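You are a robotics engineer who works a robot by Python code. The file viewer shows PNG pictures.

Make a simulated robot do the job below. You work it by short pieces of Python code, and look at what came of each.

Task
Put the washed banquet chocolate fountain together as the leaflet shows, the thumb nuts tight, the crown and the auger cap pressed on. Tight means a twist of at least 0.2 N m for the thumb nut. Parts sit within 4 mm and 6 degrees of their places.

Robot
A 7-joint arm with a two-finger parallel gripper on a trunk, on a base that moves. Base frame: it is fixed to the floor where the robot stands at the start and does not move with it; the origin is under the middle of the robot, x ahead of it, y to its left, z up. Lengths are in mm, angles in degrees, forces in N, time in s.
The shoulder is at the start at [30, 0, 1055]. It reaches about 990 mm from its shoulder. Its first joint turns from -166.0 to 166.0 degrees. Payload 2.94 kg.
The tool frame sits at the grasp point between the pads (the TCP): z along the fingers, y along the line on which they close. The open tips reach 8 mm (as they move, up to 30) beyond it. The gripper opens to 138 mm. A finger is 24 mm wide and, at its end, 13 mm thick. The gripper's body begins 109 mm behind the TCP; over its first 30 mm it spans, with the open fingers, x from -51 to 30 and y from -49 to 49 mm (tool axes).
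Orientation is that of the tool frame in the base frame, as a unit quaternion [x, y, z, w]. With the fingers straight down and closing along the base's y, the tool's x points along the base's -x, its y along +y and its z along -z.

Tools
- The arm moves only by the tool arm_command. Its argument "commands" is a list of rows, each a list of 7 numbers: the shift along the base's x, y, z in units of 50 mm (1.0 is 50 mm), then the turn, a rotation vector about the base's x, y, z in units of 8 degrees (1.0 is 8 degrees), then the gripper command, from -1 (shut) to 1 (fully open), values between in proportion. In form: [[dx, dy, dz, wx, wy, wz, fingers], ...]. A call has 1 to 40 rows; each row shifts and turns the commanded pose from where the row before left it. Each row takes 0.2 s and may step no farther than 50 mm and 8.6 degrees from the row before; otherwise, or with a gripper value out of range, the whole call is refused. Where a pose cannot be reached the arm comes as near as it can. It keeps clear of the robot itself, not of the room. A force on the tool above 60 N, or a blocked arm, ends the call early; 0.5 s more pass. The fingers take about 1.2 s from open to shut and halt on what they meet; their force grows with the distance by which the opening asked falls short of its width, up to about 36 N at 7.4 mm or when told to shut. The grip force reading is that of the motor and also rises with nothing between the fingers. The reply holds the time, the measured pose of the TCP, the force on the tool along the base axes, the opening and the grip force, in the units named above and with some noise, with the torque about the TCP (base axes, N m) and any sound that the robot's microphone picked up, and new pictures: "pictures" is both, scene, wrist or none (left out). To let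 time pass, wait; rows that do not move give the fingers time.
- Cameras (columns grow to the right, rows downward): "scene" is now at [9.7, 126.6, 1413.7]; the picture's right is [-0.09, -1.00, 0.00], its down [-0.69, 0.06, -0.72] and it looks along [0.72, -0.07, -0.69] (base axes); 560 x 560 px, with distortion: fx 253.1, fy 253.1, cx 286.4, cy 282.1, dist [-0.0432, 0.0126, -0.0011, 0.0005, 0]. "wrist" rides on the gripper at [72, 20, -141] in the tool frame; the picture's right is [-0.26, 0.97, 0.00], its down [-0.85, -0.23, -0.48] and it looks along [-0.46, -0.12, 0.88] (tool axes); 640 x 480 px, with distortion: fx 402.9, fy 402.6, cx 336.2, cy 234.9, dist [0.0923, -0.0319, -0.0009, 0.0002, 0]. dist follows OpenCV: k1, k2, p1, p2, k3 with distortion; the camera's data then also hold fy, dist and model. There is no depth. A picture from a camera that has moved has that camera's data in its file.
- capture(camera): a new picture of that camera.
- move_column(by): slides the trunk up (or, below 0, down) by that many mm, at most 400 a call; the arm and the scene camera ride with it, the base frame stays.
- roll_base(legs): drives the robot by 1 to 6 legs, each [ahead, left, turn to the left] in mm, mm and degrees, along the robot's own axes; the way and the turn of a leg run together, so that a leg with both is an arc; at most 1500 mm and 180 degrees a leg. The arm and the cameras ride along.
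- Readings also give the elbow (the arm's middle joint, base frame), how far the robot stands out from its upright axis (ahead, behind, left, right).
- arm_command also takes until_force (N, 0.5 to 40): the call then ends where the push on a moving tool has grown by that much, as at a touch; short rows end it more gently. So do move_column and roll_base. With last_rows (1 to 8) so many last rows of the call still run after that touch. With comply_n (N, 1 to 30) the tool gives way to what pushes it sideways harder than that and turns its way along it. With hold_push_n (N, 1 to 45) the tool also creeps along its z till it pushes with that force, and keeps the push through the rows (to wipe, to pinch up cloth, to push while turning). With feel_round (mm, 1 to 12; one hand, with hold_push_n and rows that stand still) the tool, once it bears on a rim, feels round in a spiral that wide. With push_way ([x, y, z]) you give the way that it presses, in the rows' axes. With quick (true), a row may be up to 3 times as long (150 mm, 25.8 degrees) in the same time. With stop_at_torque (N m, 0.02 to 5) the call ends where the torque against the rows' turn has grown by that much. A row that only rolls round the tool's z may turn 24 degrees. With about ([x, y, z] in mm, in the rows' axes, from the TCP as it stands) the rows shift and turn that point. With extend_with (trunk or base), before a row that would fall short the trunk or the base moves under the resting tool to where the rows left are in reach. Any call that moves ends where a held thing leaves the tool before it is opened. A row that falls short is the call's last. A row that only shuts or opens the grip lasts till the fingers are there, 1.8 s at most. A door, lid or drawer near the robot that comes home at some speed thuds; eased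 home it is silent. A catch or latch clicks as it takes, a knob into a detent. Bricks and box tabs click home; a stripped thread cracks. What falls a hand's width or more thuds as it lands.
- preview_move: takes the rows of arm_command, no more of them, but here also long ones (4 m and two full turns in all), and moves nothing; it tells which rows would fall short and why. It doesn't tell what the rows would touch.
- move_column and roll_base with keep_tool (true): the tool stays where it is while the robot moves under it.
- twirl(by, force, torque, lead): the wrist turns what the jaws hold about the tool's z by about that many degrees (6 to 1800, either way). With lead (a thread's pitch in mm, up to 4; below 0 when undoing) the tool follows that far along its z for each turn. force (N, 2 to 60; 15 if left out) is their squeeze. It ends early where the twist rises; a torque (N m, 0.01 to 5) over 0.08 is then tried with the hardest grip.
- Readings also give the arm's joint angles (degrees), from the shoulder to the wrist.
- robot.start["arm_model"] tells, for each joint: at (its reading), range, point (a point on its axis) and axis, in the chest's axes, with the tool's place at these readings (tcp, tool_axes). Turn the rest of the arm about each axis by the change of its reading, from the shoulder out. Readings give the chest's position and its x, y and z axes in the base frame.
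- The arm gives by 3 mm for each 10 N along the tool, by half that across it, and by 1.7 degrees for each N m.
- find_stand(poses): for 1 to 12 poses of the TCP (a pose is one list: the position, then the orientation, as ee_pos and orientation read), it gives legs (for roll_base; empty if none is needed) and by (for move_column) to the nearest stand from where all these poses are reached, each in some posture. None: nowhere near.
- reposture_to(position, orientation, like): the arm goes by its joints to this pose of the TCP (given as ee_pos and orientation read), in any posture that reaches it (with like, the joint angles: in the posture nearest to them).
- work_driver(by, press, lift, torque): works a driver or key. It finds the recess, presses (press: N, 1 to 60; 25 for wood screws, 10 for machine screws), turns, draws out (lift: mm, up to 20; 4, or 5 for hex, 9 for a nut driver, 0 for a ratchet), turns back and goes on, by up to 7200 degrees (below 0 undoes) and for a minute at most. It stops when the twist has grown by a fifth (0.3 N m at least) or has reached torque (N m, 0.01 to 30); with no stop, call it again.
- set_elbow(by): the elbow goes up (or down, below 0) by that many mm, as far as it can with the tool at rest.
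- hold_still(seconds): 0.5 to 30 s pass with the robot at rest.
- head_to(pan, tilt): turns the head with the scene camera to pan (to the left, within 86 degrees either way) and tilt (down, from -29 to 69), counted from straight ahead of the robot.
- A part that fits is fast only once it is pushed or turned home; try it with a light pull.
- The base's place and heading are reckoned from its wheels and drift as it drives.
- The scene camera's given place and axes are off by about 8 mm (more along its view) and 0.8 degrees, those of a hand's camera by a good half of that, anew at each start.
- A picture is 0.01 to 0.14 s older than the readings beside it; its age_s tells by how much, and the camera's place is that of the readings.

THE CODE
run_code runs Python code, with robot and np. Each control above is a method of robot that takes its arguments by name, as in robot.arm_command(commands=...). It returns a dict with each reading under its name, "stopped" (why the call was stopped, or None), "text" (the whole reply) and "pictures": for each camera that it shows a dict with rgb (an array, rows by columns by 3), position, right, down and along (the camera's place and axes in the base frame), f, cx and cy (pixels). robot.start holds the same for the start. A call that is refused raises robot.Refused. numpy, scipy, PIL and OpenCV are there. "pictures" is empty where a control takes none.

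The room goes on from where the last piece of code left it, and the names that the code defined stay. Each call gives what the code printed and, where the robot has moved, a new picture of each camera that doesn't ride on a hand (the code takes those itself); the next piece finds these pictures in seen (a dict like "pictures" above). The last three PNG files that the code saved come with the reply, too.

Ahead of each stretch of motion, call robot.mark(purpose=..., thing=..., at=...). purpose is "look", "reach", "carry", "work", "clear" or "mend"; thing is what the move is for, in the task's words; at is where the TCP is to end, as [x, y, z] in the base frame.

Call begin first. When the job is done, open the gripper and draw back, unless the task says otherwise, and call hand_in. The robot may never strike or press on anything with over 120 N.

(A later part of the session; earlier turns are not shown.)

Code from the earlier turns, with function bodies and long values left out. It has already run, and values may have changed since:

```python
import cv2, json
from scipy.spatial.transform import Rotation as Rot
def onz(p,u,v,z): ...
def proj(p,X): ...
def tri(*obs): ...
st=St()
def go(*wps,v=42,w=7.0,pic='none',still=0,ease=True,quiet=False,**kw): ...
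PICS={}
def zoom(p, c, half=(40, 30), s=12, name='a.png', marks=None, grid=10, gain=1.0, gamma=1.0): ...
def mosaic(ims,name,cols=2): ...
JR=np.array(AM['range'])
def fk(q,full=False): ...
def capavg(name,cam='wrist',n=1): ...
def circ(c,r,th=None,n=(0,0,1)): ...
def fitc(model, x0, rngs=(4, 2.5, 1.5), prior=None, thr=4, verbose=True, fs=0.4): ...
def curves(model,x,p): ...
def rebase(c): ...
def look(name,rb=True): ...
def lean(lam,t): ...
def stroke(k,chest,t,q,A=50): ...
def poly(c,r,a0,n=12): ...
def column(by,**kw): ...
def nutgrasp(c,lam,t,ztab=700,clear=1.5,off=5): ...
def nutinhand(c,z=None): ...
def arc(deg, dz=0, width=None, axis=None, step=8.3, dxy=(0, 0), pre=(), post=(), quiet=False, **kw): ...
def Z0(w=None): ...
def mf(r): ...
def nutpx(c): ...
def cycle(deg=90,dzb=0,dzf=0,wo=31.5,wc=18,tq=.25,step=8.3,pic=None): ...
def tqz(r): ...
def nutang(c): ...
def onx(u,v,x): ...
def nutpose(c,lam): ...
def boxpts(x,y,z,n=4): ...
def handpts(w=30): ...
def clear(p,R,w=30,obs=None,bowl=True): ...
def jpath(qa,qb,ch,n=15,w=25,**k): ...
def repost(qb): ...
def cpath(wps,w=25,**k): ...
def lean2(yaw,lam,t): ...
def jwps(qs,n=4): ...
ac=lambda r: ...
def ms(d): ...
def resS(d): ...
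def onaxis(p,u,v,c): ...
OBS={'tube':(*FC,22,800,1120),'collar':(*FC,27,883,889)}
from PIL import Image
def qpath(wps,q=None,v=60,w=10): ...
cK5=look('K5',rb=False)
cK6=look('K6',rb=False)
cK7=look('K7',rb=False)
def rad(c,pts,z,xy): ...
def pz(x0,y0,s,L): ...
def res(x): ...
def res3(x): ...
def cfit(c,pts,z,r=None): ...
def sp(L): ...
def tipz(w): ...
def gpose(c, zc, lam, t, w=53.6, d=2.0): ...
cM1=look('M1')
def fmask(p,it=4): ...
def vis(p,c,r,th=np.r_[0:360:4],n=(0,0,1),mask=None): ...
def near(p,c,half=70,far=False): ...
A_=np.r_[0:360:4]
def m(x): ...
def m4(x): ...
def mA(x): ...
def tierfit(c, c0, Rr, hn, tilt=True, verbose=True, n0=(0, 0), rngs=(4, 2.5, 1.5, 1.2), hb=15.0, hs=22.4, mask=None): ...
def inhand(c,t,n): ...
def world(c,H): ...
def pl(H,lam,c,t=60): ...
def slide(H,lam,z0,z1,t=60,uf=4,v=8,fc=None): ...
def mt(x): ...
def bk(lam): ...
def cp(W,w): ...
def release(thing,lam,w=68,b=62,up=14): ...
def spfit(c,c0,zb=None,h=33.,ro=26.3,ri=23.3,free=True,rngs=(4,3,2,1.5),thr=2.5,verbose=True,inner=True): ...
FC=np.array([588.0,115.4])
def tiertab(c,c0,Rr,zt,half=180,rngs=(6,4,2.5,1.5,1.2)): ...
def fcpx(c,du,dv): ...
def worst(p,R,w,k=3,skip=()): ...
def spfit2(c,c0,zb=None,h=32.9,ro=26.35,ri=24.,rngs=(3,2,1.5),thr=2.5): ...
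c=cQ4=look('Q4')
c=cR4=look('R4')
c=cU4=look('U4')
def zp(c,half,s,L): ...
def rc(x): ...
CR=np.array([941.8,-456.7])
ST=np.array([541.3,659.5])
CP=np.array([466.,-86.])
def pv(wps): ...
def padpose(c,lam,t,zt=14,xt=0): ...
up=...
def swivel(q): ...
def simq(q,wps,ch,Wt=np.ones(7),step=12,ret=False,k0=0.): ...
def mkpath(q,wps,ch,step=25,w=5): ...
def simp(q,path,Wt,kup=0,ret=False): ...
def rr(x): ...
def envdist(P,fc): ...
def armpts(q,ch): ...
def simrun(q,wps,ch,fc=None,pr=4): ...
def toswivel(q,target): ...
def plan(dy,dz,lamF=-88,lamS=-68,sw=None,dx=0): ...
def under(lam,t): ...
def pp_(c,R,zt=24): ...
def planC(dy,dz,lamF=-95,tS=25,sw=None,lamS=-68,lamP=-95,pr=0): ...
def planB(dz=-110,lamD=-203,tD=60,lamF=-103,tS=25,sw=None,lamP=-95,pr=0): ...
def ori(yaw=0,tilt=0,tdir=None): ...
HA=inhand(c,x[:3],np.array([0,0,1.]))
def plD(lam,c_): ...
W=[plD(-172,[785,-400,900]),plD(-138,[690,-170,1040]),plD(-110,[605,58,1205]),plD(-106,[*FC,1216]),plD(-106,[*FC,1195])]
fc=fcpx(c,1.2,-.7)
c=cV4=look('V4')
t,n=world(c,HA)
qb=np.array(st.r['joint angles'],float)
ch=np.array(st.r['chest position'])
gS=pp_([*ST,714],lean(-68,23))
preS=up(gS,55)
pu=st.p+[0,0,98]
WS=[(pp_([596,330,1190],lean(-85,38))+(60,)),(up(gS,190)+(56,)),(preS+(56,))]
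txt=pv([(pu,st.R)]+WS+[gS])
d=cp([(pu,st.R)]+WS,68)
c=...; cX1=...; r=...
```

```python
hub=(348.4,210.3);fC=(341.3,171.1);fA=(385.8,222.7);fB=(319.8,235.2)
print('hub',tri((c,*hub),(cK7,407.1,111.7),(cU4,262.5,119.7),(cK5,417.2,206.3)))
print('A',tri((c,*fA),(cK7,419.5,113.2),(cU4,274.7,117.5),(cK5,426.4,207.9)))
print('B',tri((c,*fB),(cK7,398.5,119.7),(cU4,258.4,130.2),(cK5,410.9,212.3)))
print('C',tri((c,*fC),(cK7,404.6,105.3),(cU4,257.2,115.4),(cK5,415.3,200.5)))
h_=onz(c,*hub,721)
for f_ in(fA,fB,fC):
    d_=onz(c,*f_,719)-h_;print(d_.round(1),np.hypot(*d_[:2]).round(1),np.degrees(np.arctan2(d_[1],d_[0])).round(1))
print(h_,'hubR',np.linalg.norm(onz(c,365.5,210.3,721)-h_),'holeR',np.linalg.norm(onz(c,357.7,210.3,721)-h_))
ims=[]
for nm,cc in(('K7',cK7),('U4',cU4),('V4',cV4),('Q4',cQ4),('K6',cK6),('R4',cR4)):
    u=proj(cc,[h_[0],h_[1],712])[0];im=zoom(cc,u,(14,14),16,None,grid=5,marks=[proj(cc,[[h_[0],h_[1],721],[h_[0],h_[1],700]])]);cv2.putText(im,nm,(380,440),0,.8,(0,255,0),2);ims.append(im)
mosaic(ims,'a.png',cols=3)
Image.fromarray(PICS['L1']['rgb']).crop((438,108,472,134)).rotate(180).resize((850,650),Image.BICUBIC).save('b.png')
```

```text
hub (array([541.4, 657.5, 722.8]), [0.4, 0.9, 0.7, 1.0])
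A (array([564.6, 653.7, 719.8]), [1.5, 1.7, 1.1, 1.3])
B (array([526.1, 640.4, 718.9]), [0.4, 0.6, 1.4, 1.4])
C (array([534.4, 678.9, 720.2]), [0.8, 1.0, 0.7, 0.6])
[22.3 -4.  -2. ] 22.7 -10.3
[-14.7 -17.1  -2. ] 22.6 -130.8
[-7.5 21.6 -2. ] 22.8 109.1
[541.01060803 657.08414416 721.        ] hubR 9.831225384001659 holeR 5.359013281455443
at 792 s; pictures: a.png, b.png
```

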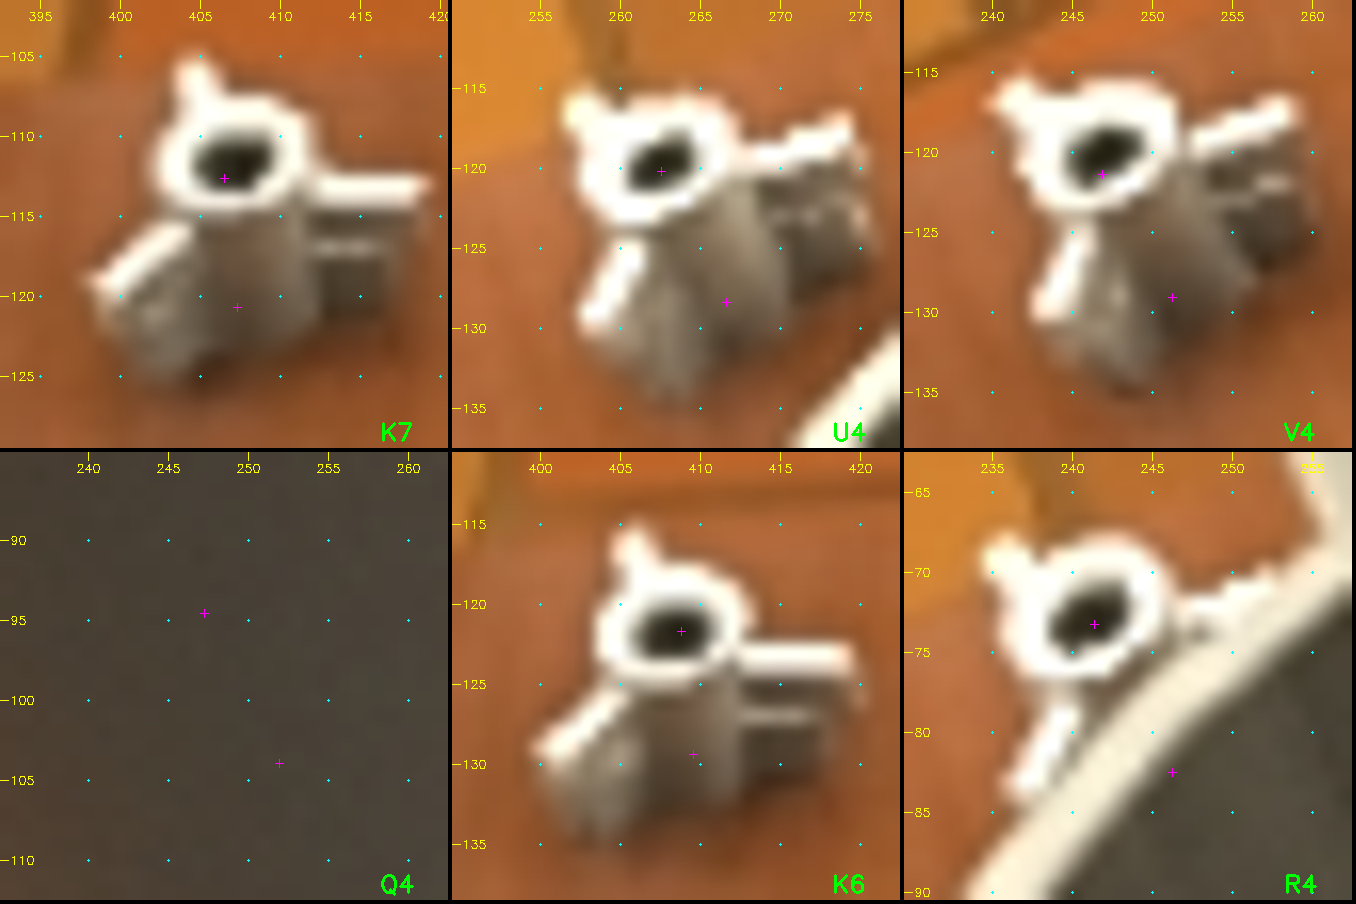

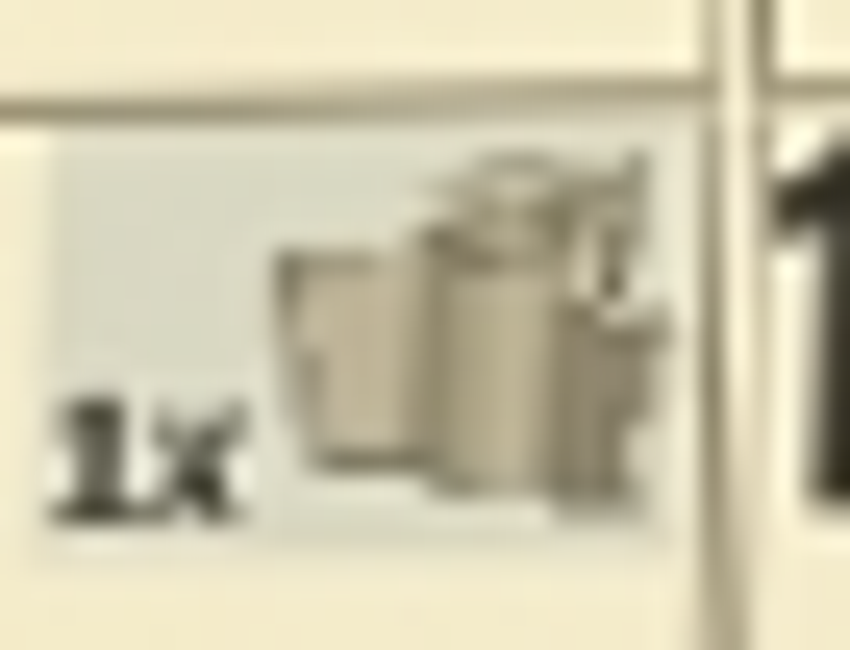

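```python
ST=onz(c,*hub,723)[:2];print(ST)
gS,RgS=gpose(ST,709.7,-70.6,23,41,-15.3);print(gS)
robot.mark(purpose='reach',thing='stabiliser',at=[float(v) for v in gS])
r=go((gS+[0,0,20],RgS,54),(gS,RgS,52),v=14)
c=cX2=look('X2',rb=False);zoom(c,(345,215),(85,75),6,'b.png',grid=20)
h2=onz(c,*proj(c,[*ST,723])[0],723)
print(proj(c,[*ST,723]))
```

```text
[541.14396023 657.18964595]
[546.45052516 642.12083809 742.00391915]
t 793.5 stop None | p [546.1, 642.2, 741.8] z [-0.135  0.368 -0.92 ] yaw -70.0 | F [0.9, 0.1, -0.5] T [-0.04, -0.04, -0.03] | w 52.9 gf 0.0 | J [-46.9, 76.0, 4.9, 75.5, -137.2, -23.6, -101.7]
   >> ["joints allow a turn about the tool's z of: [290.0, -90.0]"]
[[335.40836844 195.87645633]]
at 794 s; pictures: scene, b.png
```

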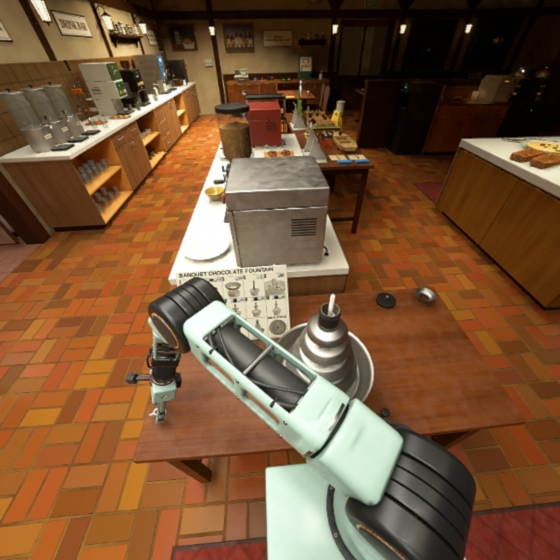

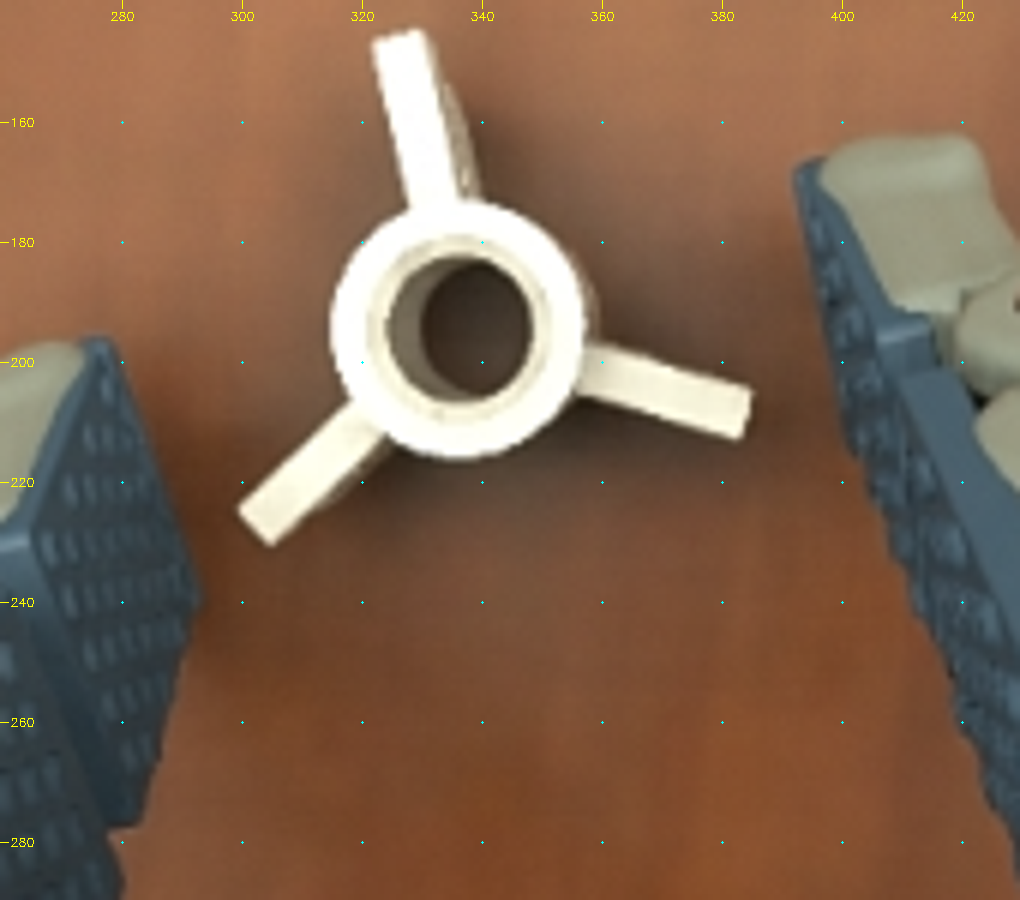

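```python
r=go((gS,RgS,36),still=2)
c=cX3=look('X3',rb=False);zoom(c,(345,215),(85,75),6,'b.png',grid=20)
def hubfit(c,c0,n=(0,0,1),zfix=True,R_=None):
    c0=np.array(c0,float)
    def m(x): return [(c,[x[0],x[1],c0[2]],x[2],A_,n,1),(c,[x[0],x[1],c0[2]-1],x[3],A_,n,-1)]
    x=fitc(m,[c0[0],c0[1],9.6,5.4],(4,2.5,1.5));hubfit.m=m;return x
print(hubfit(cX1,[*ST,723]),hubfit(cX2,[*ST,723]));xh=hubfit(c,[*ST,723])
```

```text
t 794.7 stop None | p [546.2, 642.2, 741.7] z [-0.137  0.369 -0.919] yaw -70.0 | F [0.1, 0.8, 0.0] T [-0.01, -0.02, 0.01] | w 41.5 gf 17.3 | J [-46.9, 76.0, 4.9, 75.5, -137.2, -23.6, -101.7]
   >> ['mean force: [0.03, -0.14, 0.08]', "joints allow a turn about the tool's z of: [290.0, -90.0]"]
fit [541.03 657.16   9.71   5.46] n [85, 90] med 0.07 rms 0.12
fit [541.28 657.84   9.53   5.48] n [87, 90] med 0.08 rms 0.12
[541.02605445 657.15953202   9.70777658   5.45912271] [541.28013854 657.8384572    9.52908474   5.48088372]
fit [541.38 658.12   9.59   5.47] n [86, 90] med 0.07 rms 0.12
at 795 s; pictures: scene, b.png
```

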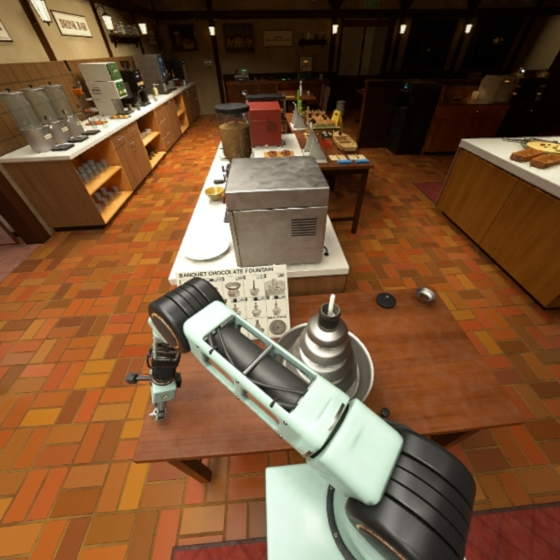

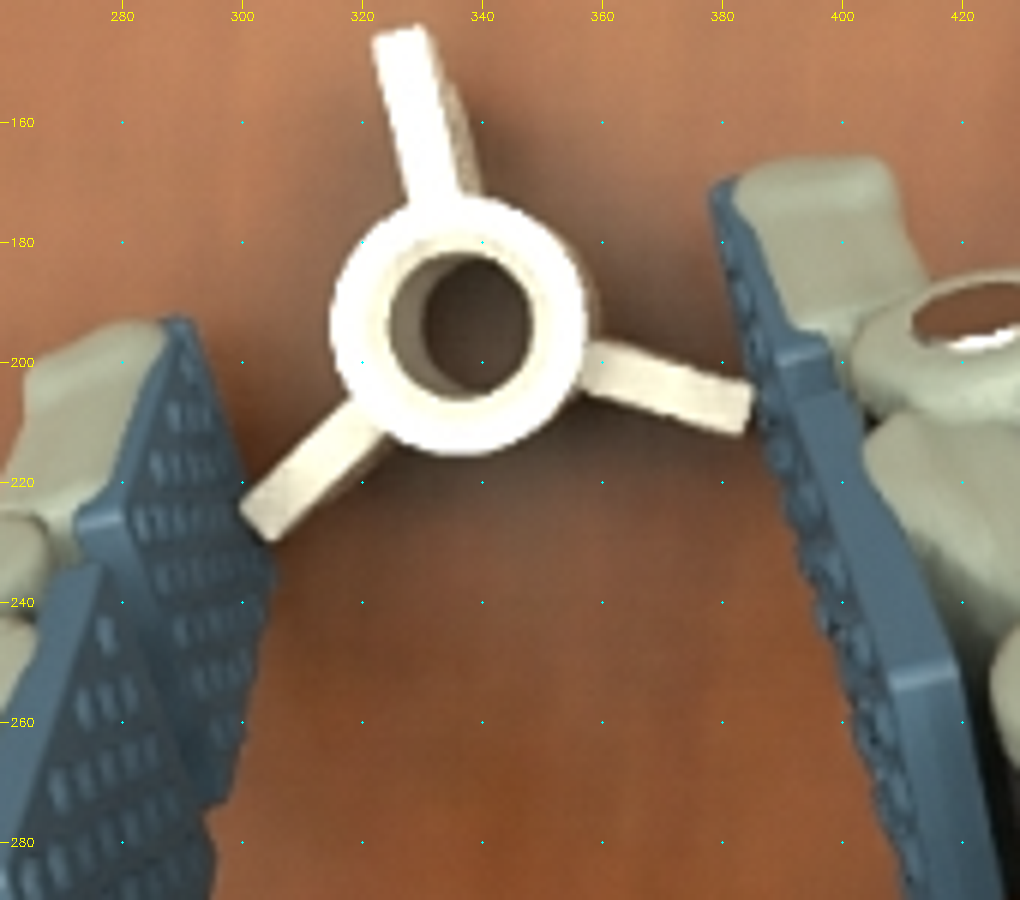

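```python
HS=inhand(c,np.array([xh[0],xh[1],723.]),np.array([0,0,1.]));print(HS)
qa=np.array(st.r['joint angles'],float)
def plS(lam,c_): return pl(HS,lam,c_,23)
for lamP in(-75,-90):
    W=[plS(-70.6,[ST[0]+2,ST[1]-5,800]),plS(-72,[560,560,1000]),plS(lamP+3,[584,230,1205]),plS(lamP,[*FC,1210]),plS(lamP,[*FC,1200])]
    simrun(qa,W+[plS(lamP,[*FC,1132])],ch,pr=8);print(pv(W+[plS(lamP,[*FC,1132])]))
```

```text
(array([ 8.15411857, -0.03438955, 23.85568254]), array([ 0.39183166, -0.00182815, -0.92003511]))
   [ -47.   72.    5.   79. -137.  -24. -101.] sw [  5. 593.] el [ 466.  377. 1306.] fount 220 head 345 e 0.7
   [ -44.   45.    0.   99. -140.  -33.  -98.] sw [  0. 514.] el [ 425.  311. 1460.] fount 260 head 253 e 0.7
   [ -36.   22.   -6.  112. -145.  -47. -103.] sw [ -2. 454.] el [ 363.  212. 1550.] fount 202 head 173 e 0.8
   [ -23.    7.  -15.  113. -153.  -67. -113.] sw [ -2. 448.] el [ 301.  141. 1582.] fount 155 head 150 e 0.8
   [  -8.    8.  -27.  106. -157.  -81. -131.] sw [ -4. 482.] el [ 307.  114. 1581.] fount 194 head 172 e 0.5
   [  -7.   13.  -26.  113. -154.  -71. -137.] sw [ -6. 449.] el [ 337.  116. 1572.] fount 127 head 190 e 1.0
 min fountain 127 head 150 err 1.0 end [  -7.   13.  -26.  113. -154.  -71. -137.] [ -6. 449.]
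every row is in reach
   [ -47.   72.    5.   79. -137.  -24. -101.] sw [  5. 593.] el [ 466.  377. 1306.] fount 220 head 345 e 0.7
   [ -44.   45.    0.   99. -140.  -33.  -98.] sw [  0. 514.] el [ 425.  311. 1460.] fount 260 head 253 e 0.7
   [ -37.   21.   -6.  114. -144.  -44.  -99.] sw [ -2. 445.] el [ 356.  210. 1553.] fount 200 head 167 e 0.8
   [ -25.    4.  -17.  118. -152.  -61. -102.] sw [ -1. 425.] el [ 278.  132. 1586.] fount 152 head 142 e 0.8
   [ -11.    3.  -31.  111. -156.  -76. -118.] sw [ -2. 457.] el [ 277.  111. 1587.] fount 194 head 158 e 0.6
   [ -10.    9.  -31.  118. -151.  -66. -126.] sw [ -5. 422.] el [ 312.  115. 1580.] fount 127 head 174 e 1.1
 min fountain 127 head 142 err 1.1 end [ -10.    9.  -31.  118. -151.  -66. -126.] [ -5. 422.]
every row is in reach
at 795 s; pictures: scene
```

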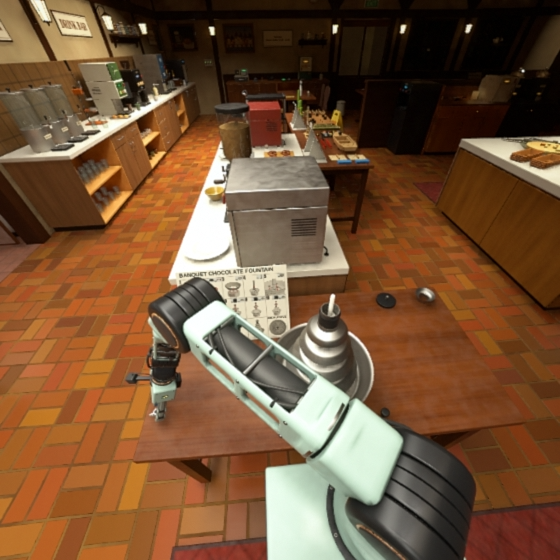

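```python
lamP=-74
W=[plS(-70.6,[ST[0]+3,ST[1]-5,800]),plS(-71,[590,560,1000]),plS(-72,[635,270,1200]),plS(lamP,[*(FC+[3,8]),1212]),plS(lamP,[*FC,1204])]
simrun(qa,W,ch,pr=0);txt=pv(W+[plS(lamP,[*FC,1132])]);print(txt)
if 'every row' in txt:
    robot.mark(purpose='carry',thing='stabiliser',at=[float(v) for v in plS(lamP,[*FC,1132.6])[0]])
    r=go(*W,v=34,w=6,quiet=True)
    r=go(plS(lamP,[*FC,1195.5]),v=8,still=2)
    c=cX4=look('X4');t,n=world(c,HS);print(t,n);xh=hubfit(c,t)
    zoom(c,(340,200),(70,65),7,'b.png',grid=20,marks=[proj(c,circ([*FC,1119.6],22.2)),proj(c,circ([*FC,1165.7],5))])
    sX=capavg('X4s','scene');zoom(sX,(331,298),(22,22),20,'a.png')
```

```text
min fountain 172 head 169 err 0.9 end [  -6.    8.  -25.  106. -158.  -81. -132.] [ -4. 483.]
every row is in reach
t 801.3 stop None | p [593.5, 100.3, 1214.1] z [-0.113  0.373 -0.921] yaw -73.5 | F [0.2, -0.3, -0.4] T [0.01, -0.02, -0.03] | w 41.5 gf 16.9 | J [-5.2, 9.1, -23.8, 106.4, -157.7, -80.2, -132.5]
   >> ['mean force: [-0.24, 0.08, -0.37]', "joints allow a turn about the tool's z of: [340.0, -40.0]"]
[ 588.42765778  116.40069678 1194.68290567] [8.60531127e-05 2.36173094e-03 9.99997207e-01]
fit [588.46 116.38   9.57   5.44] n [83, 90] med 0.07 rms 0.18
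at 801 s; pictures: scene, b.png, a.png
```

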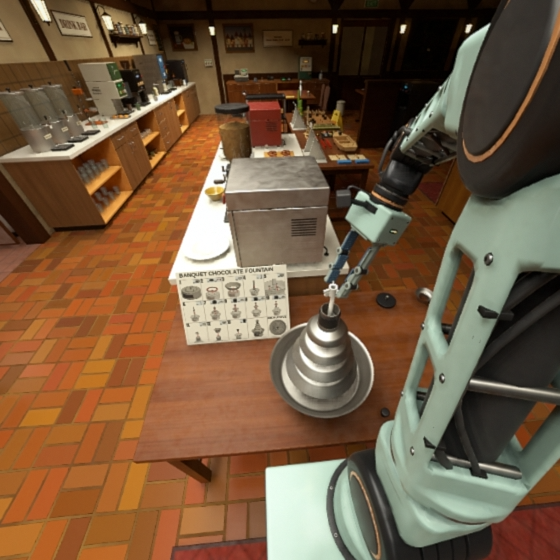

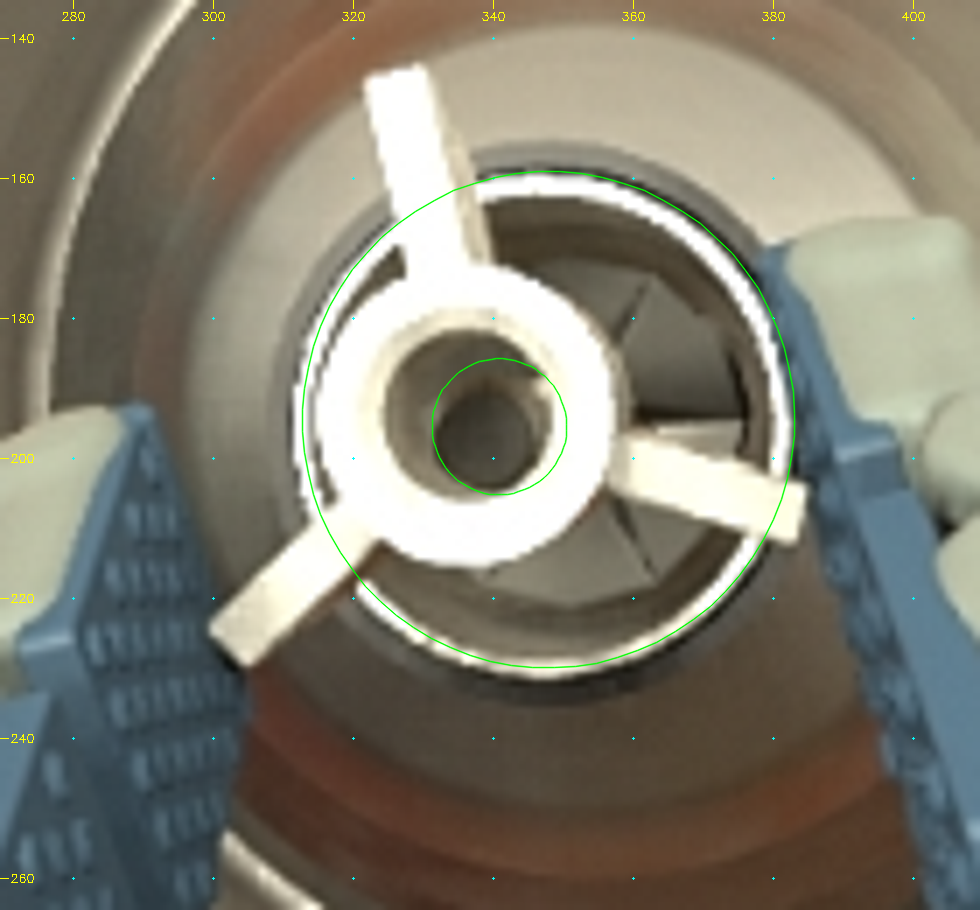

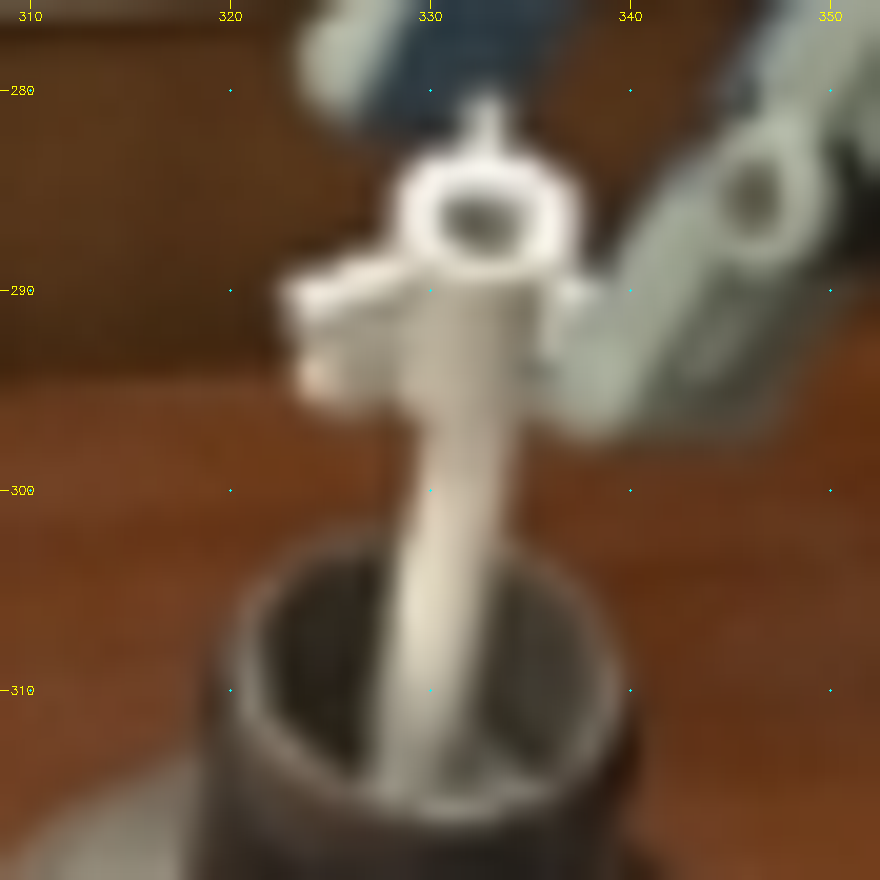

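```python
def mt(x): 
    th_=np.array([a for a in np.r_[0:360:4] if (lambda u:(u[0]>345 and u[1]<190 and u[0]<378) or (u[1]>216 and u[0]>325))(proj(c,circ([*FC,1119.6],22.2,[a]))[0])])
    return [(c,[x[0],x[1],1119.6],x[2],th_,None,1),(c,[x[0],x[1],1119.6],x[3],th_,None,-1)]
xt=fitc(mt,[*FC,22.3,20.7],(2.5,1.5));rod=onz(c,339.7,196.8,1165.7)[:2];print(xt,rod)
fc=(xt[:2]+rod)/2
r=go(plS(lamP,[*fc,1191.5]),plS(lamP,[*fc,1182]),v=2.5,until_force=3)
if not r['stopped']:
    r=go(plS(lamP,[*fc,1146]),v=7,until_force=4,still=2)
c=cX5=look('X5');t,n=world(c,HS);print(t,n);xh=hubfit(c,t)
zoom(c,(340,200),(70,65),7,'b.png',grid=20,marks=[proj(c,circ([*fc,1119.6],22.2)),proj(c,circ([*fc,1165.7],5))])
sX=capavg('X5s','scene');zoom(sX,(331,298),(22,22),20,'a.png')
```

```text
fit [587.48 114.79  22.44  20.82] n [39, 39] med 0.06 rms 0.1
[587.47682186 114.78796173  22.43869706  20.82432159] [587.45066727 114.6999215 ]
t 802.9 stop None | p [591.6, 99.2, 1200.1] z [-0.109  0.382 -0.918] yaw -74.1 | F [0.2, 0.5, 0.4] T [-0.01, 0.0, -0.01] | w 41.5 gf 17.9 | J [-4.7, 9.7, -23.9, 108.0, -156.9, -78.5, -133.7]
   >> ["joints allow a turn about the tool's z of: [340.0, -40.0]"]
t 805.1 stop None | p [592.3, 98.8, 1163.8] z [-0.109  0.382 -0.918] yaw -74.2 | F [-0.1, 0.0, 0.4] T [-0.01, 0.03, 0.01] | w 41.5 gf 17.9 | J [-4.1, 12.3, -23.5, 111.4, -155.4, -73.4, -136.5]
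   >> ['mean force: [-0.08, 0.21, -0.43]', "joints allow a turn about the tool's z of: [350.0, -40.0]"]
[ 587.00450298  115.61577252 1145.27614712] [-9.91716925e-04 -4.77009831e-03  9.99988131e-01]
fit [586.93 115.59   9.53   7.04] n [84, 72] med 0.1 rms 0.26
at 805 s; pictures: scene, b.png, a.png
```

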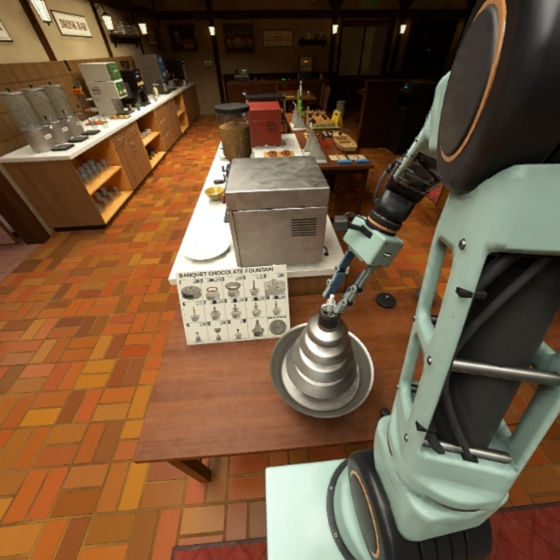

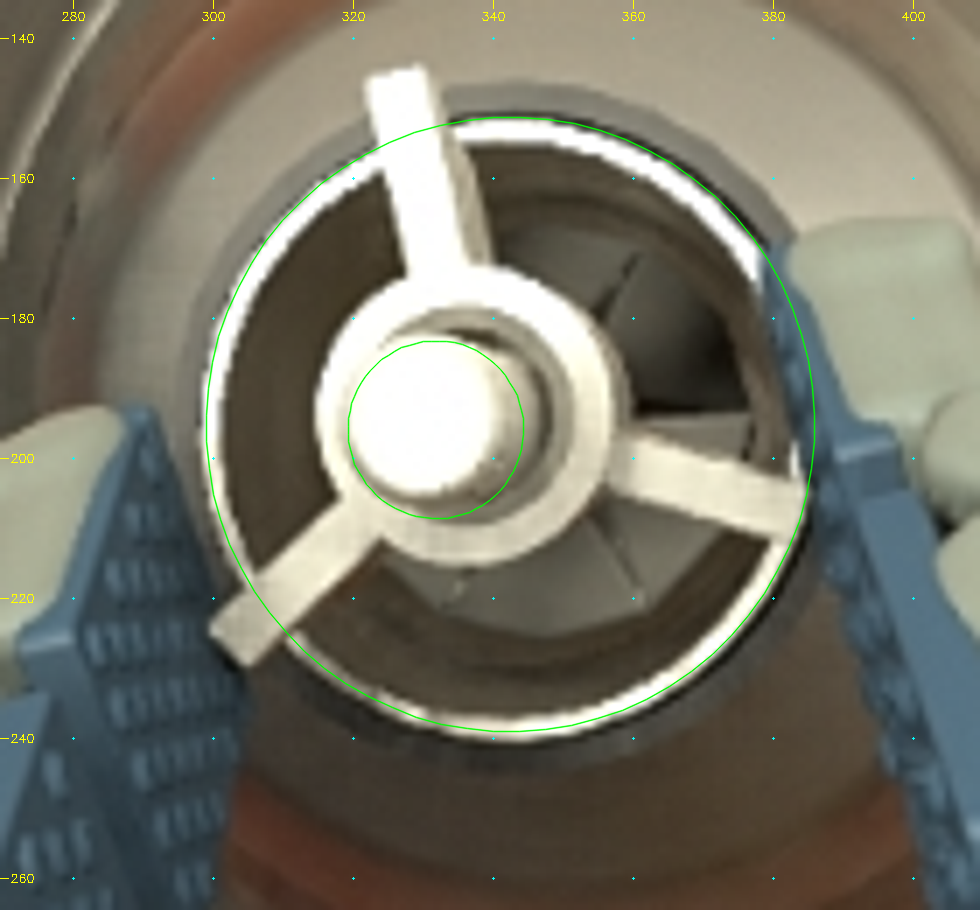

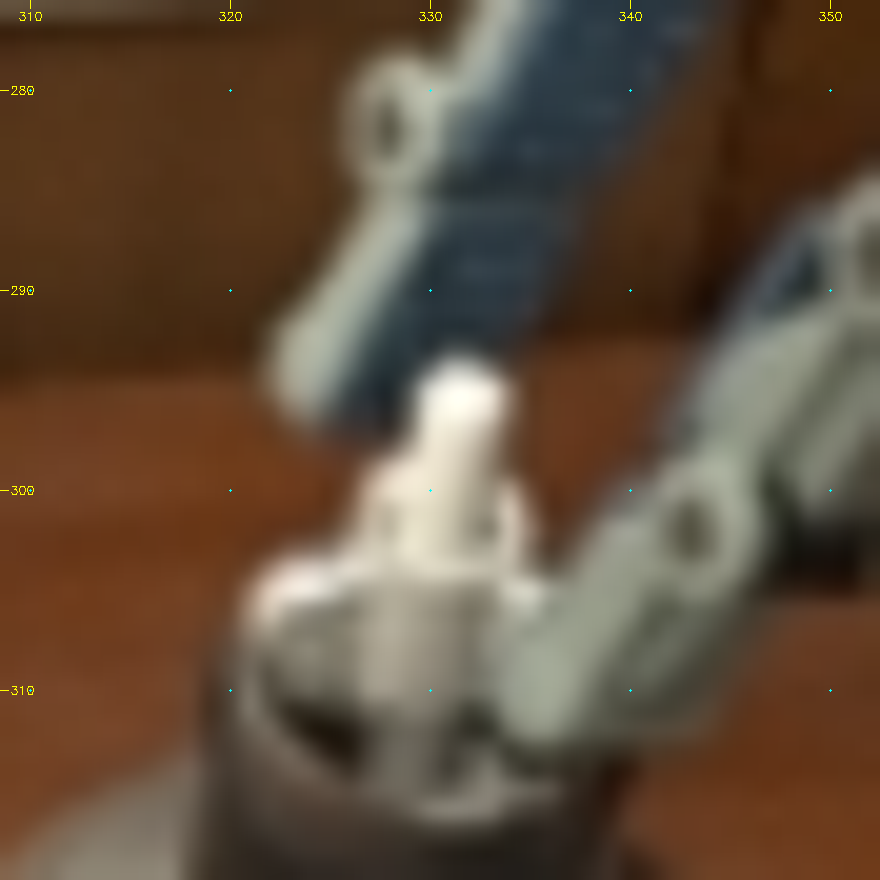

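```python
fc2=fc+[-.2,-.1]
r=go(plS(lamP,[*fc2,1143.5]),plS(lamP,[*fc2,1128.5]),v=1.6,until_force=4,still=2)
c=cX6=look('X6');t,n=world(c,HS);print(t,n);xh=hubfit(c,t)
zoom(c,(340,200),(70,65),7,'b.png',grid=20,marks=[proj(c,circ([*fc,1119.6],22.2)),proj(c,circ([*fc,1165.7],5))])
sX=capavg('X6s','scene');zoom(sX,(331,302),(22,22),20,'a.png')
```

```text
t 808.2 stop stopped in row 13: the force on the tool changed by as much as was asked; the commanded pose now lies on the row's line, as far along as the tool got | p [592.1, 97.6, 1150.4] z [-0.111  0.373 -0.921] yaw -74.0 | F [0.4, 0.9, 0.0] T [0.01, -0.01, 0.02] | w 41.5 gf 16.9 | J [-3.9, 13.5, -23.3, 112.4, -155.1, -71.3, -137.5]
   >> ["joints allow a turn about the tool's z of: [350.0, -40.0]", "stopped in row 13: the force on the tool changed by as much as was asked; the commanded pose now lies on the row's line, as far along as the tool got"]
[ 587.85404839  114.02792619 1131.19212179] [9.64449534e-04 2.62756866e-03 9.99996083e-01]
fit [587.23 114.42   9.96   6.4 ] n [74, 58] med 0.52 rms 0.71
at 808 s; pictures: scene, b.png, a.png
```

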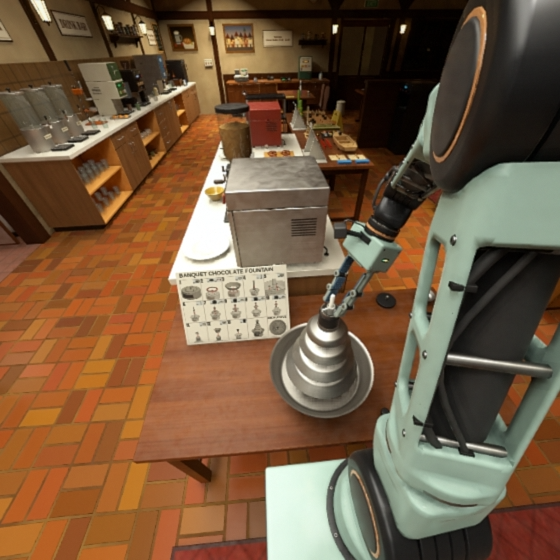

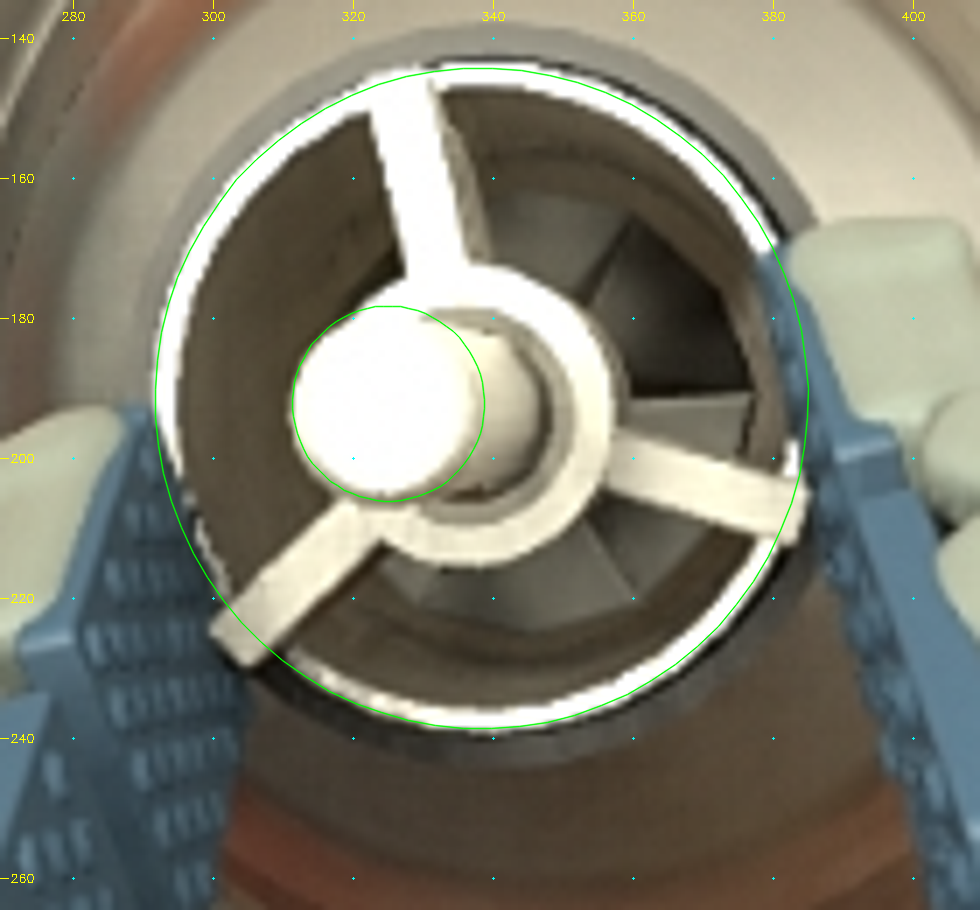

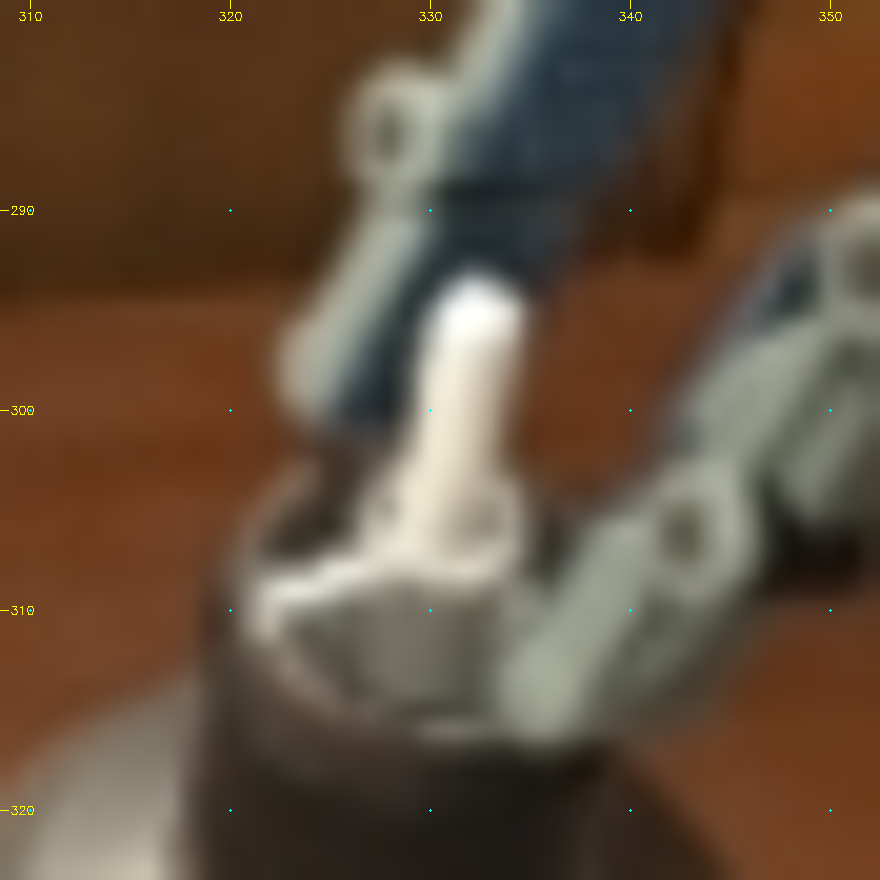

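```python
qa=np.array(st.r['joint angles'],float);pu=st.p+[0,0,62]
qa=simrun(qa,[(pu,st.R)],ch,pr=0)
def capfit0(c):
    return onz(c,138,272,729),onz(c,161,285,700)
print(capfit0(cM1))
for dy in(-200,):
  ch2=ch+[0,dy,0]
  for lamK,tK in((-190,55),(-190,62),(-182,58)):
    print('==',dy,lamK,tK)
    gK=padpose([*CR,736.6],lamK,tK)
    qe=simrun(qa,[padpose([740,-270,1020],-135,45),up(gK,60),gK],ch2,pr=0)
    for lamF in(-92,):
        qf=simrun(qe,[up(gK,60),padpose([760,-200,1030],-140,tK),padpose([610,70,1215],lamF-5,tK),padpose([*FC,1222],lamF,tK),padpose([*FC,1145],lamF,tK)],ch2,pr=0)
    for lamC,tC in((-110,30),(-100,45),(-120,23)):
        gC_=padpose([*CP,724],lamC,tC,zt=22)
        qg=simrun(qf,[padpose([586,20,1165],lamF,tK),padpose([500,-110,950],lamC,tC),up(gC_,60),gC_],ch2,pr=0)
```

```text
min fountain 146 head 176 err 0.7 end [  -5.    9.  -24.  107. -158.  -80. -132.] [ -4. 478.]
(array([466.29910908, -87.50141001, 729.        ]), array([467.96898136, -84.24240329, 700.        ]))
== -200 -190 55
 min fountain 259 head 187 err 1.9 end [  29.   96.  -11.   48.  -48.  -29. -137.] [-12. 676.]
 min fountain 134 head 163 err 1.5 end [  -1.   14.   -7.  129. -114.  -66. -140.] [ -2. 367.]
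 min fountain 135 head 198 err 221.1 end [  12.   72.  -19.  135.  -67.  -53. -172.] [-25. 333.]
 min fountain 157 head 198 err 86.2 end [  66.   80.   18.  119. -146.  -20. -172.] [ 25. 418.]
 min fountain 46 head 198 err 160.8 end [ -20.   85.  -33.  139.  -49.  -75. -172.] [-54. 314.]
== -200 -190 62
 min fountain 261 head 187 err 2.0 end [  31.   99.   -8.   48.  -39.  -36. -149.] [ -9. 677.]
 min fountain 136 head 178 err 1.8 end [   4.   19.   -5.  130. -110.  -71. -147.] [ -2. 363.]
 min fountain 135 head 222 err 222.2 end [  13.   72.  -18.  135.  -67.  -53. -172.] [-24. 333.]
 min fountain 160 head 222 err 84.2 end [  67.   80.   18.  119. -147.  -20. -172.] [ 25. 418.]
 min fountain 48 head 221 err 161.8 end [ -20.   85.  -33.  139.  -49.  -75. -172.] [-54. 314.]
== -200 -182 58
 min fountain 268 head 187 err 1.5 end [  33.  100.  -11.   40.  -61.  -36. -131.] [-12. 691.]
 min fountain 135 head 170 err 2.1 end [   3.   16.   -4.  130. -113.  -68. -143.] [ -1. 365.]
 min fountain 135 head 209 err 224.7 end [  14.   71.  -17.  135.  -67.  -52. -172.] [-23. 333.]
 min fountain 158 head 209 err 82.9 end [  67.   80.   18.  119. -147.  -20. -172.] [ 25. 418.]
 min fountain 53 head 209 err 164.1 end [ -19.   84.  -33.  139.  -50.  -74. -172.] [-53. 314.]
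at 808 s; pictures: none, as the robot has not moved
```

```python
CP=np.array([467.3,-85.5]);ch2=ch+[0,-200,0]
gK=padpose([*CR,736.6],-190,56)
qe=simrun(qa,[padpose([740,-270,1020],-135,45),up(gK,60),gK],ch2,pr=0)
qf=simrun(qe,[up(gK,60),padpose([760,-200,1030],-140,56),padpose([610,70,1215],-92,56),padpose([*FC,1222],-85,56),padpose([*FC,1145],-85,56)],ch2,pr=0)
for lamC in(-85,-70,-55):
  for tC in(40,52):
    gC_=padpose([*CP,724],lamC,tC,zt=22);print(lamC,tC,worst(*gC_,40,skip=('cap',)))
    qg=simrun(qf,[padpose([590,20,1165],-85,56),padpose([510,-120,950],lamC,tC),up(gC_,60),gC_],ch2,pr=0)
    qh=simrun(qg,[up(gC_,60),padpose([510,-120,950],lamC,tC),padpose([580,70,1220],-80,tC),padpose([*FC,1180],-80,tC)],ch2,pr=0)
```

```text
min fountain 259 head 187 err 1.9 end [  29.   96.  -11.   48.  -46.  -30. -140.] [-12. 676.]
 min fountain 134 head 180 err 1.6 end [   0.   18.   -6.  124. -119.  -71. -141.] [ -2. 394.]
-85 40 [('bowl', 43), ('t1b', 139), ('t2b', 157)]
 min fountain 138 head 217 err 55.0 end [  50.   75.   13.  117. -147.  -23. -172.] [ 17. 428.]
 min fountain 143 head 177 err 1.0 end [  24.   11.   29.  117. -141.  -64. -116.] [  6. 431.]
-85 52 [('bowl', 44), ('t1b', 149), ('t1', 176)]
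 min fountain 158 head 217 err 45.1 end [  52.   81.   10.  107. -150.  -40. -172.] [ 14. 479.]
 min fountain 155 head 212 err 1.2 end [  31.   17.   32.  118. -133.  -67. -127.] [  9. 423.]
-70 40 [('bowl', 39), ('t1b', 125), ('t2b', 143)]
 min fountain 121 head 217 err 35.3 end [  38.   74.    8.  112. -152.  -31. -172.] [ 10. 454.]
 min fountain 127 head 173 err 1.0 end [  16.   10.   21.  117. -140.  -65. -117.] [  4. 431.]
-70 52 [('bowl', 39), ('t1b', 141), ('t1', 169)]
 min fountain 146 head 217 err 30.5 end [  40.   81.    6.  100. -154.  -48. -172.] [  8. 508.]
 min fountain 147 head 204 err 1.2 end [  23.   16.   22.  118. -131.  -69. -128.] [  6. 423.]
-55 40 [('bowl', 37), ('t1b', 112), ('t2b', 128)]
 min fountain 99 head 217 err 24.7 end [  29.   74.    5.  107. -158.  -37. -172.] [  6. 477.]
 min fountain 106 head 171 err 1.1 end [  11.   10.   15.  117. -139.  -66. -118.] [  3. 431.]
-55 52 [('bowl', 38), ('t1b', 131), ('t2b', 153)]
 min fountain 120 head 217 err 23.5 end [  31.   81.    4.   94. -160.  -55. -172.] [  5. 533.]
 min fountain 122 head 200 err 1.1 end [  18.   15.   17.  118. -130.  -71. -129.] [  4. 423.]
at 808 s; pictures: none, as the robot has not moved
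```

```python
import io,contextlib
def quiet_sim(q,wps,chh):
    out=simp(q,mkpath(q,wps,chh,step=30,w=6),np.ones(7),ret=True);Q=np.array([o[0] for o in out]);e=max(o[1] for o in out)
    d=min(envdist(armpts(qq,chh)[0],FC)-65 for qq in Q[::2]);mg=np.min(np.minimum(Q-JR[:,0],JR[:,1]-Q),0)
    return Q[-1],round(e,1),round(d),mg.round(),np.abs(Q[:,5]).min().round()
for lamC,tC,f_ in[(-40,45,lean),(-20,45,lean),(0,45,lean),(-20,55,lean),(-60,0,lean),(-20,0,lean),(20,0,lean),(60,0,lean),(-110,12,under),(-80,12,under),(-140,12,under)]:
    Rc=f_(lamC,tC);gC_=pp_([*CP,724],Rc,22)
    res_=quiet_sim(qf,[padpose([590,20,1165],-85,56),pp_([500,-130,980],Rc),up(gC_,60),gC_],ch2)
    print(f_.__name__,lamC,tC,worst(*gC_,40,k=1,skip=('cap',)),res_[0].round(),res_[1:])
```

```text
lean -40 45 [('bowl', 33)] [  21.   77.    3.   98. -164.  -49. -172.] (np.float64(28.8), 77, array([143.,  41., 134.,  24.,   0.,  31.,   0.]), np.float64(49.0))
lean -20 45 [('bowl', 21)] [   8.   78.   -1.   93. -164.  -54. -172.] (np.float64(79.4), 39, array([154.,  40., 135.,  24.,   0.,  28.,   0.]), np.float64(54.0))
lean 0 45 [('bowl', -10)] [  -4.   79.   -5.   91. -164.  -57. -172.] (np.float64(152.4), -25, array([155.,  39., 135.,  24.,   0.,  25.,   0.]), np.float64(57.0))
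lean -20 55 [('bowl', 25)] [   8.   86.   -2.   80. -164.  -69. -172.] (np.float64(74.4), 39, array([153.,  32., 135.,  24.,   0.,  23.,   0.]), np.float64(69.0))
lean -60 0 [('bowl', 15)] [  13.   65.   10.  137. -156.   24. -151.] (np.float64(38.7), 48, array([151.,  53., 128.,   0.,   0.,  34.,  19.]), np.float64(1.0))
lean -20 0 [('bowl', 19)] [   6.   64.    5.  137. -164.   22. -172.] (np.float64(73.0), 50, array([156.,  54., 133.,   0.,   0.,  34.,   0.]), np.float64(1.0))
lean 20 0 [('bowl', 2)] [  -3.   63.   -3.  140. -164.   25. -172.] (np.float64(280.5), 83, array([138.,  55., 128.,   2.,   0.,  33.,   0.]), np.float64(1.0))
lean 60 0 [('bowl', 22)] [   4.   55.    9.  129. -164.   -9. -172.] (np.float64(499.2), 31, array([122.,  63., 102.,  18.,   0.,  31.,   0.]), np.float64(9.0))
under -110 12 [('bowl', 46)] [  40.   61.   43.  107. -164.  -59. -172.] (np.float64(661.0), 94, array([102.,  57.,  82.,  24.,   0.,  32.,   0.]), np.float64(59.0))
under -80 12 [('bowl', 25)] [  49.   73.   29.  134. -125.   25.   -8.] (np.float64(23.2), 91, array([115.,  45., 116.,   0.,  15.,  34.,  29.]), np.float64(9.0))
under -140 12 [('bowl', 40)] [  12.   66.   -1.  147. -164.   48. -172.] (np.float64(444.0), 118, array([100.,  52.,  95.,   0.,   0.,  33.,   0.]), np.float64(4.0))
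at 808 s; pictures: none, as the robot has not moved
```

```python
def solve_sw(p,R,chh,qi,sw):
    q=np.array(qi,float);Ra=Rot.from_matrix(np.array(st.r['chest axes']).T);pl_=Ra.inv().apply(p-chh);Rm=(Ra.inv()*R).as_matrix()
    for it in range(60):
        pp,RR,pts,axs=fk(q,True);s0=swivel(q)[0]
        e=np.concatenate([(pl_-pp)/300,Rot.from_matrix(Rm@RR.T).as_rotvec(),[np.radians(sw-s0)]])
        gs=np.array([(swivel(q+np.eye(7)[i]*.1)[0]-s0)/.1 if i<4 else 0 for i in range(7)])
        J=np.concatenate([np.cross(axs,pp-pts).T/300,axs.T,gs[None]]);dq=np.linalg.solve(J.T@J+1e-4*np.eye(7),J.T@e)
        dq*=min(1,.35/max(np.abs(dq).max(),1e-9));q=q+np.degrees(dq)
        if np.linalg.norm(e)<2e-3: break
    return q,np.linalg.norm(e)*300
for dy in(-200,-100,0):
  for lamC in(-140,-120,-100,-80):
    gC_=padpose([*CP,724],lamC,55,zt=22);o=[]
    for sw in(0,15,30,45):
        q_,e_=solve_sw(*gC_,ch+[0,dy,0],[50,75,15,110,-140,-45,-160],sw)
        mg=np.minimum(q_-JR[:,0],JR[:,1]-q_);o.append((sw,int(mg.min()),int(np.argmin(mg))+1,int(q_[5])))
    print(dy,lamC,o)
```

```text
-200 -140 [(0, -56, 7, -51), (15, -58, 7, -38), (30, -60, 7, -24), (45, -56, 7, -10)]
-200 -120 [(0, -38, 7, -46), (15, -32, 7, -33), (30, -17, 7, -22), (45, -10, 5, -16)]
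-200 -100 [(0, -21, 7, -47), (15, -9, 7, -37), (30, 1, 5, -31), (45, -28, 5, -30)]
-200 -80 [(0, -10, 7, -52), (15, 2, 7, -45), (30, -13, 5, -43), (45, -34, 5, -44)]
-100 -140 [(0, -33, 7, -47), (15, -28, 7, -35), (30, -14, 7, -24), (45, -5, 5, -17)]
-100 -120 [(0, -17, 7, -49), (15, -6, 7, -40), (30, 1, 5, -34), (45, -25, 5, -33)]
-100 -100 [(0, -7, 7, -55), (15, 4, 7, -49), (30, -12, 5, -46), (45, -33, 5, -47)]
-100 -80 [(0, -3, 7, -62), (15, -4, 5, -58), (30, -22, 5, -58), (45, -38, 5, -60)]
0 -140 [(0, -13, 7, -52), (15, -4, 7, -42), (30, 10, 5, -35), (45, -16, 5, -32)]
0 -120 [(0, -3, 7, -59), (15, 7, 7, -52), (30, -7, 5, -49), (45, -26, 5, -49)]
0 -100 [(0, 1, 7, -67), (15, -1, 5, -64), (30, -17, 5, -62), (45, -33, 5, -64)]
0 -80 [(0, 0, 7, -75), (15, -11, 5, -74), (30, -26, 5, -74), (45, -40, 5, -77)]
at 808 s; pictures: none, as the robot has not moved
```

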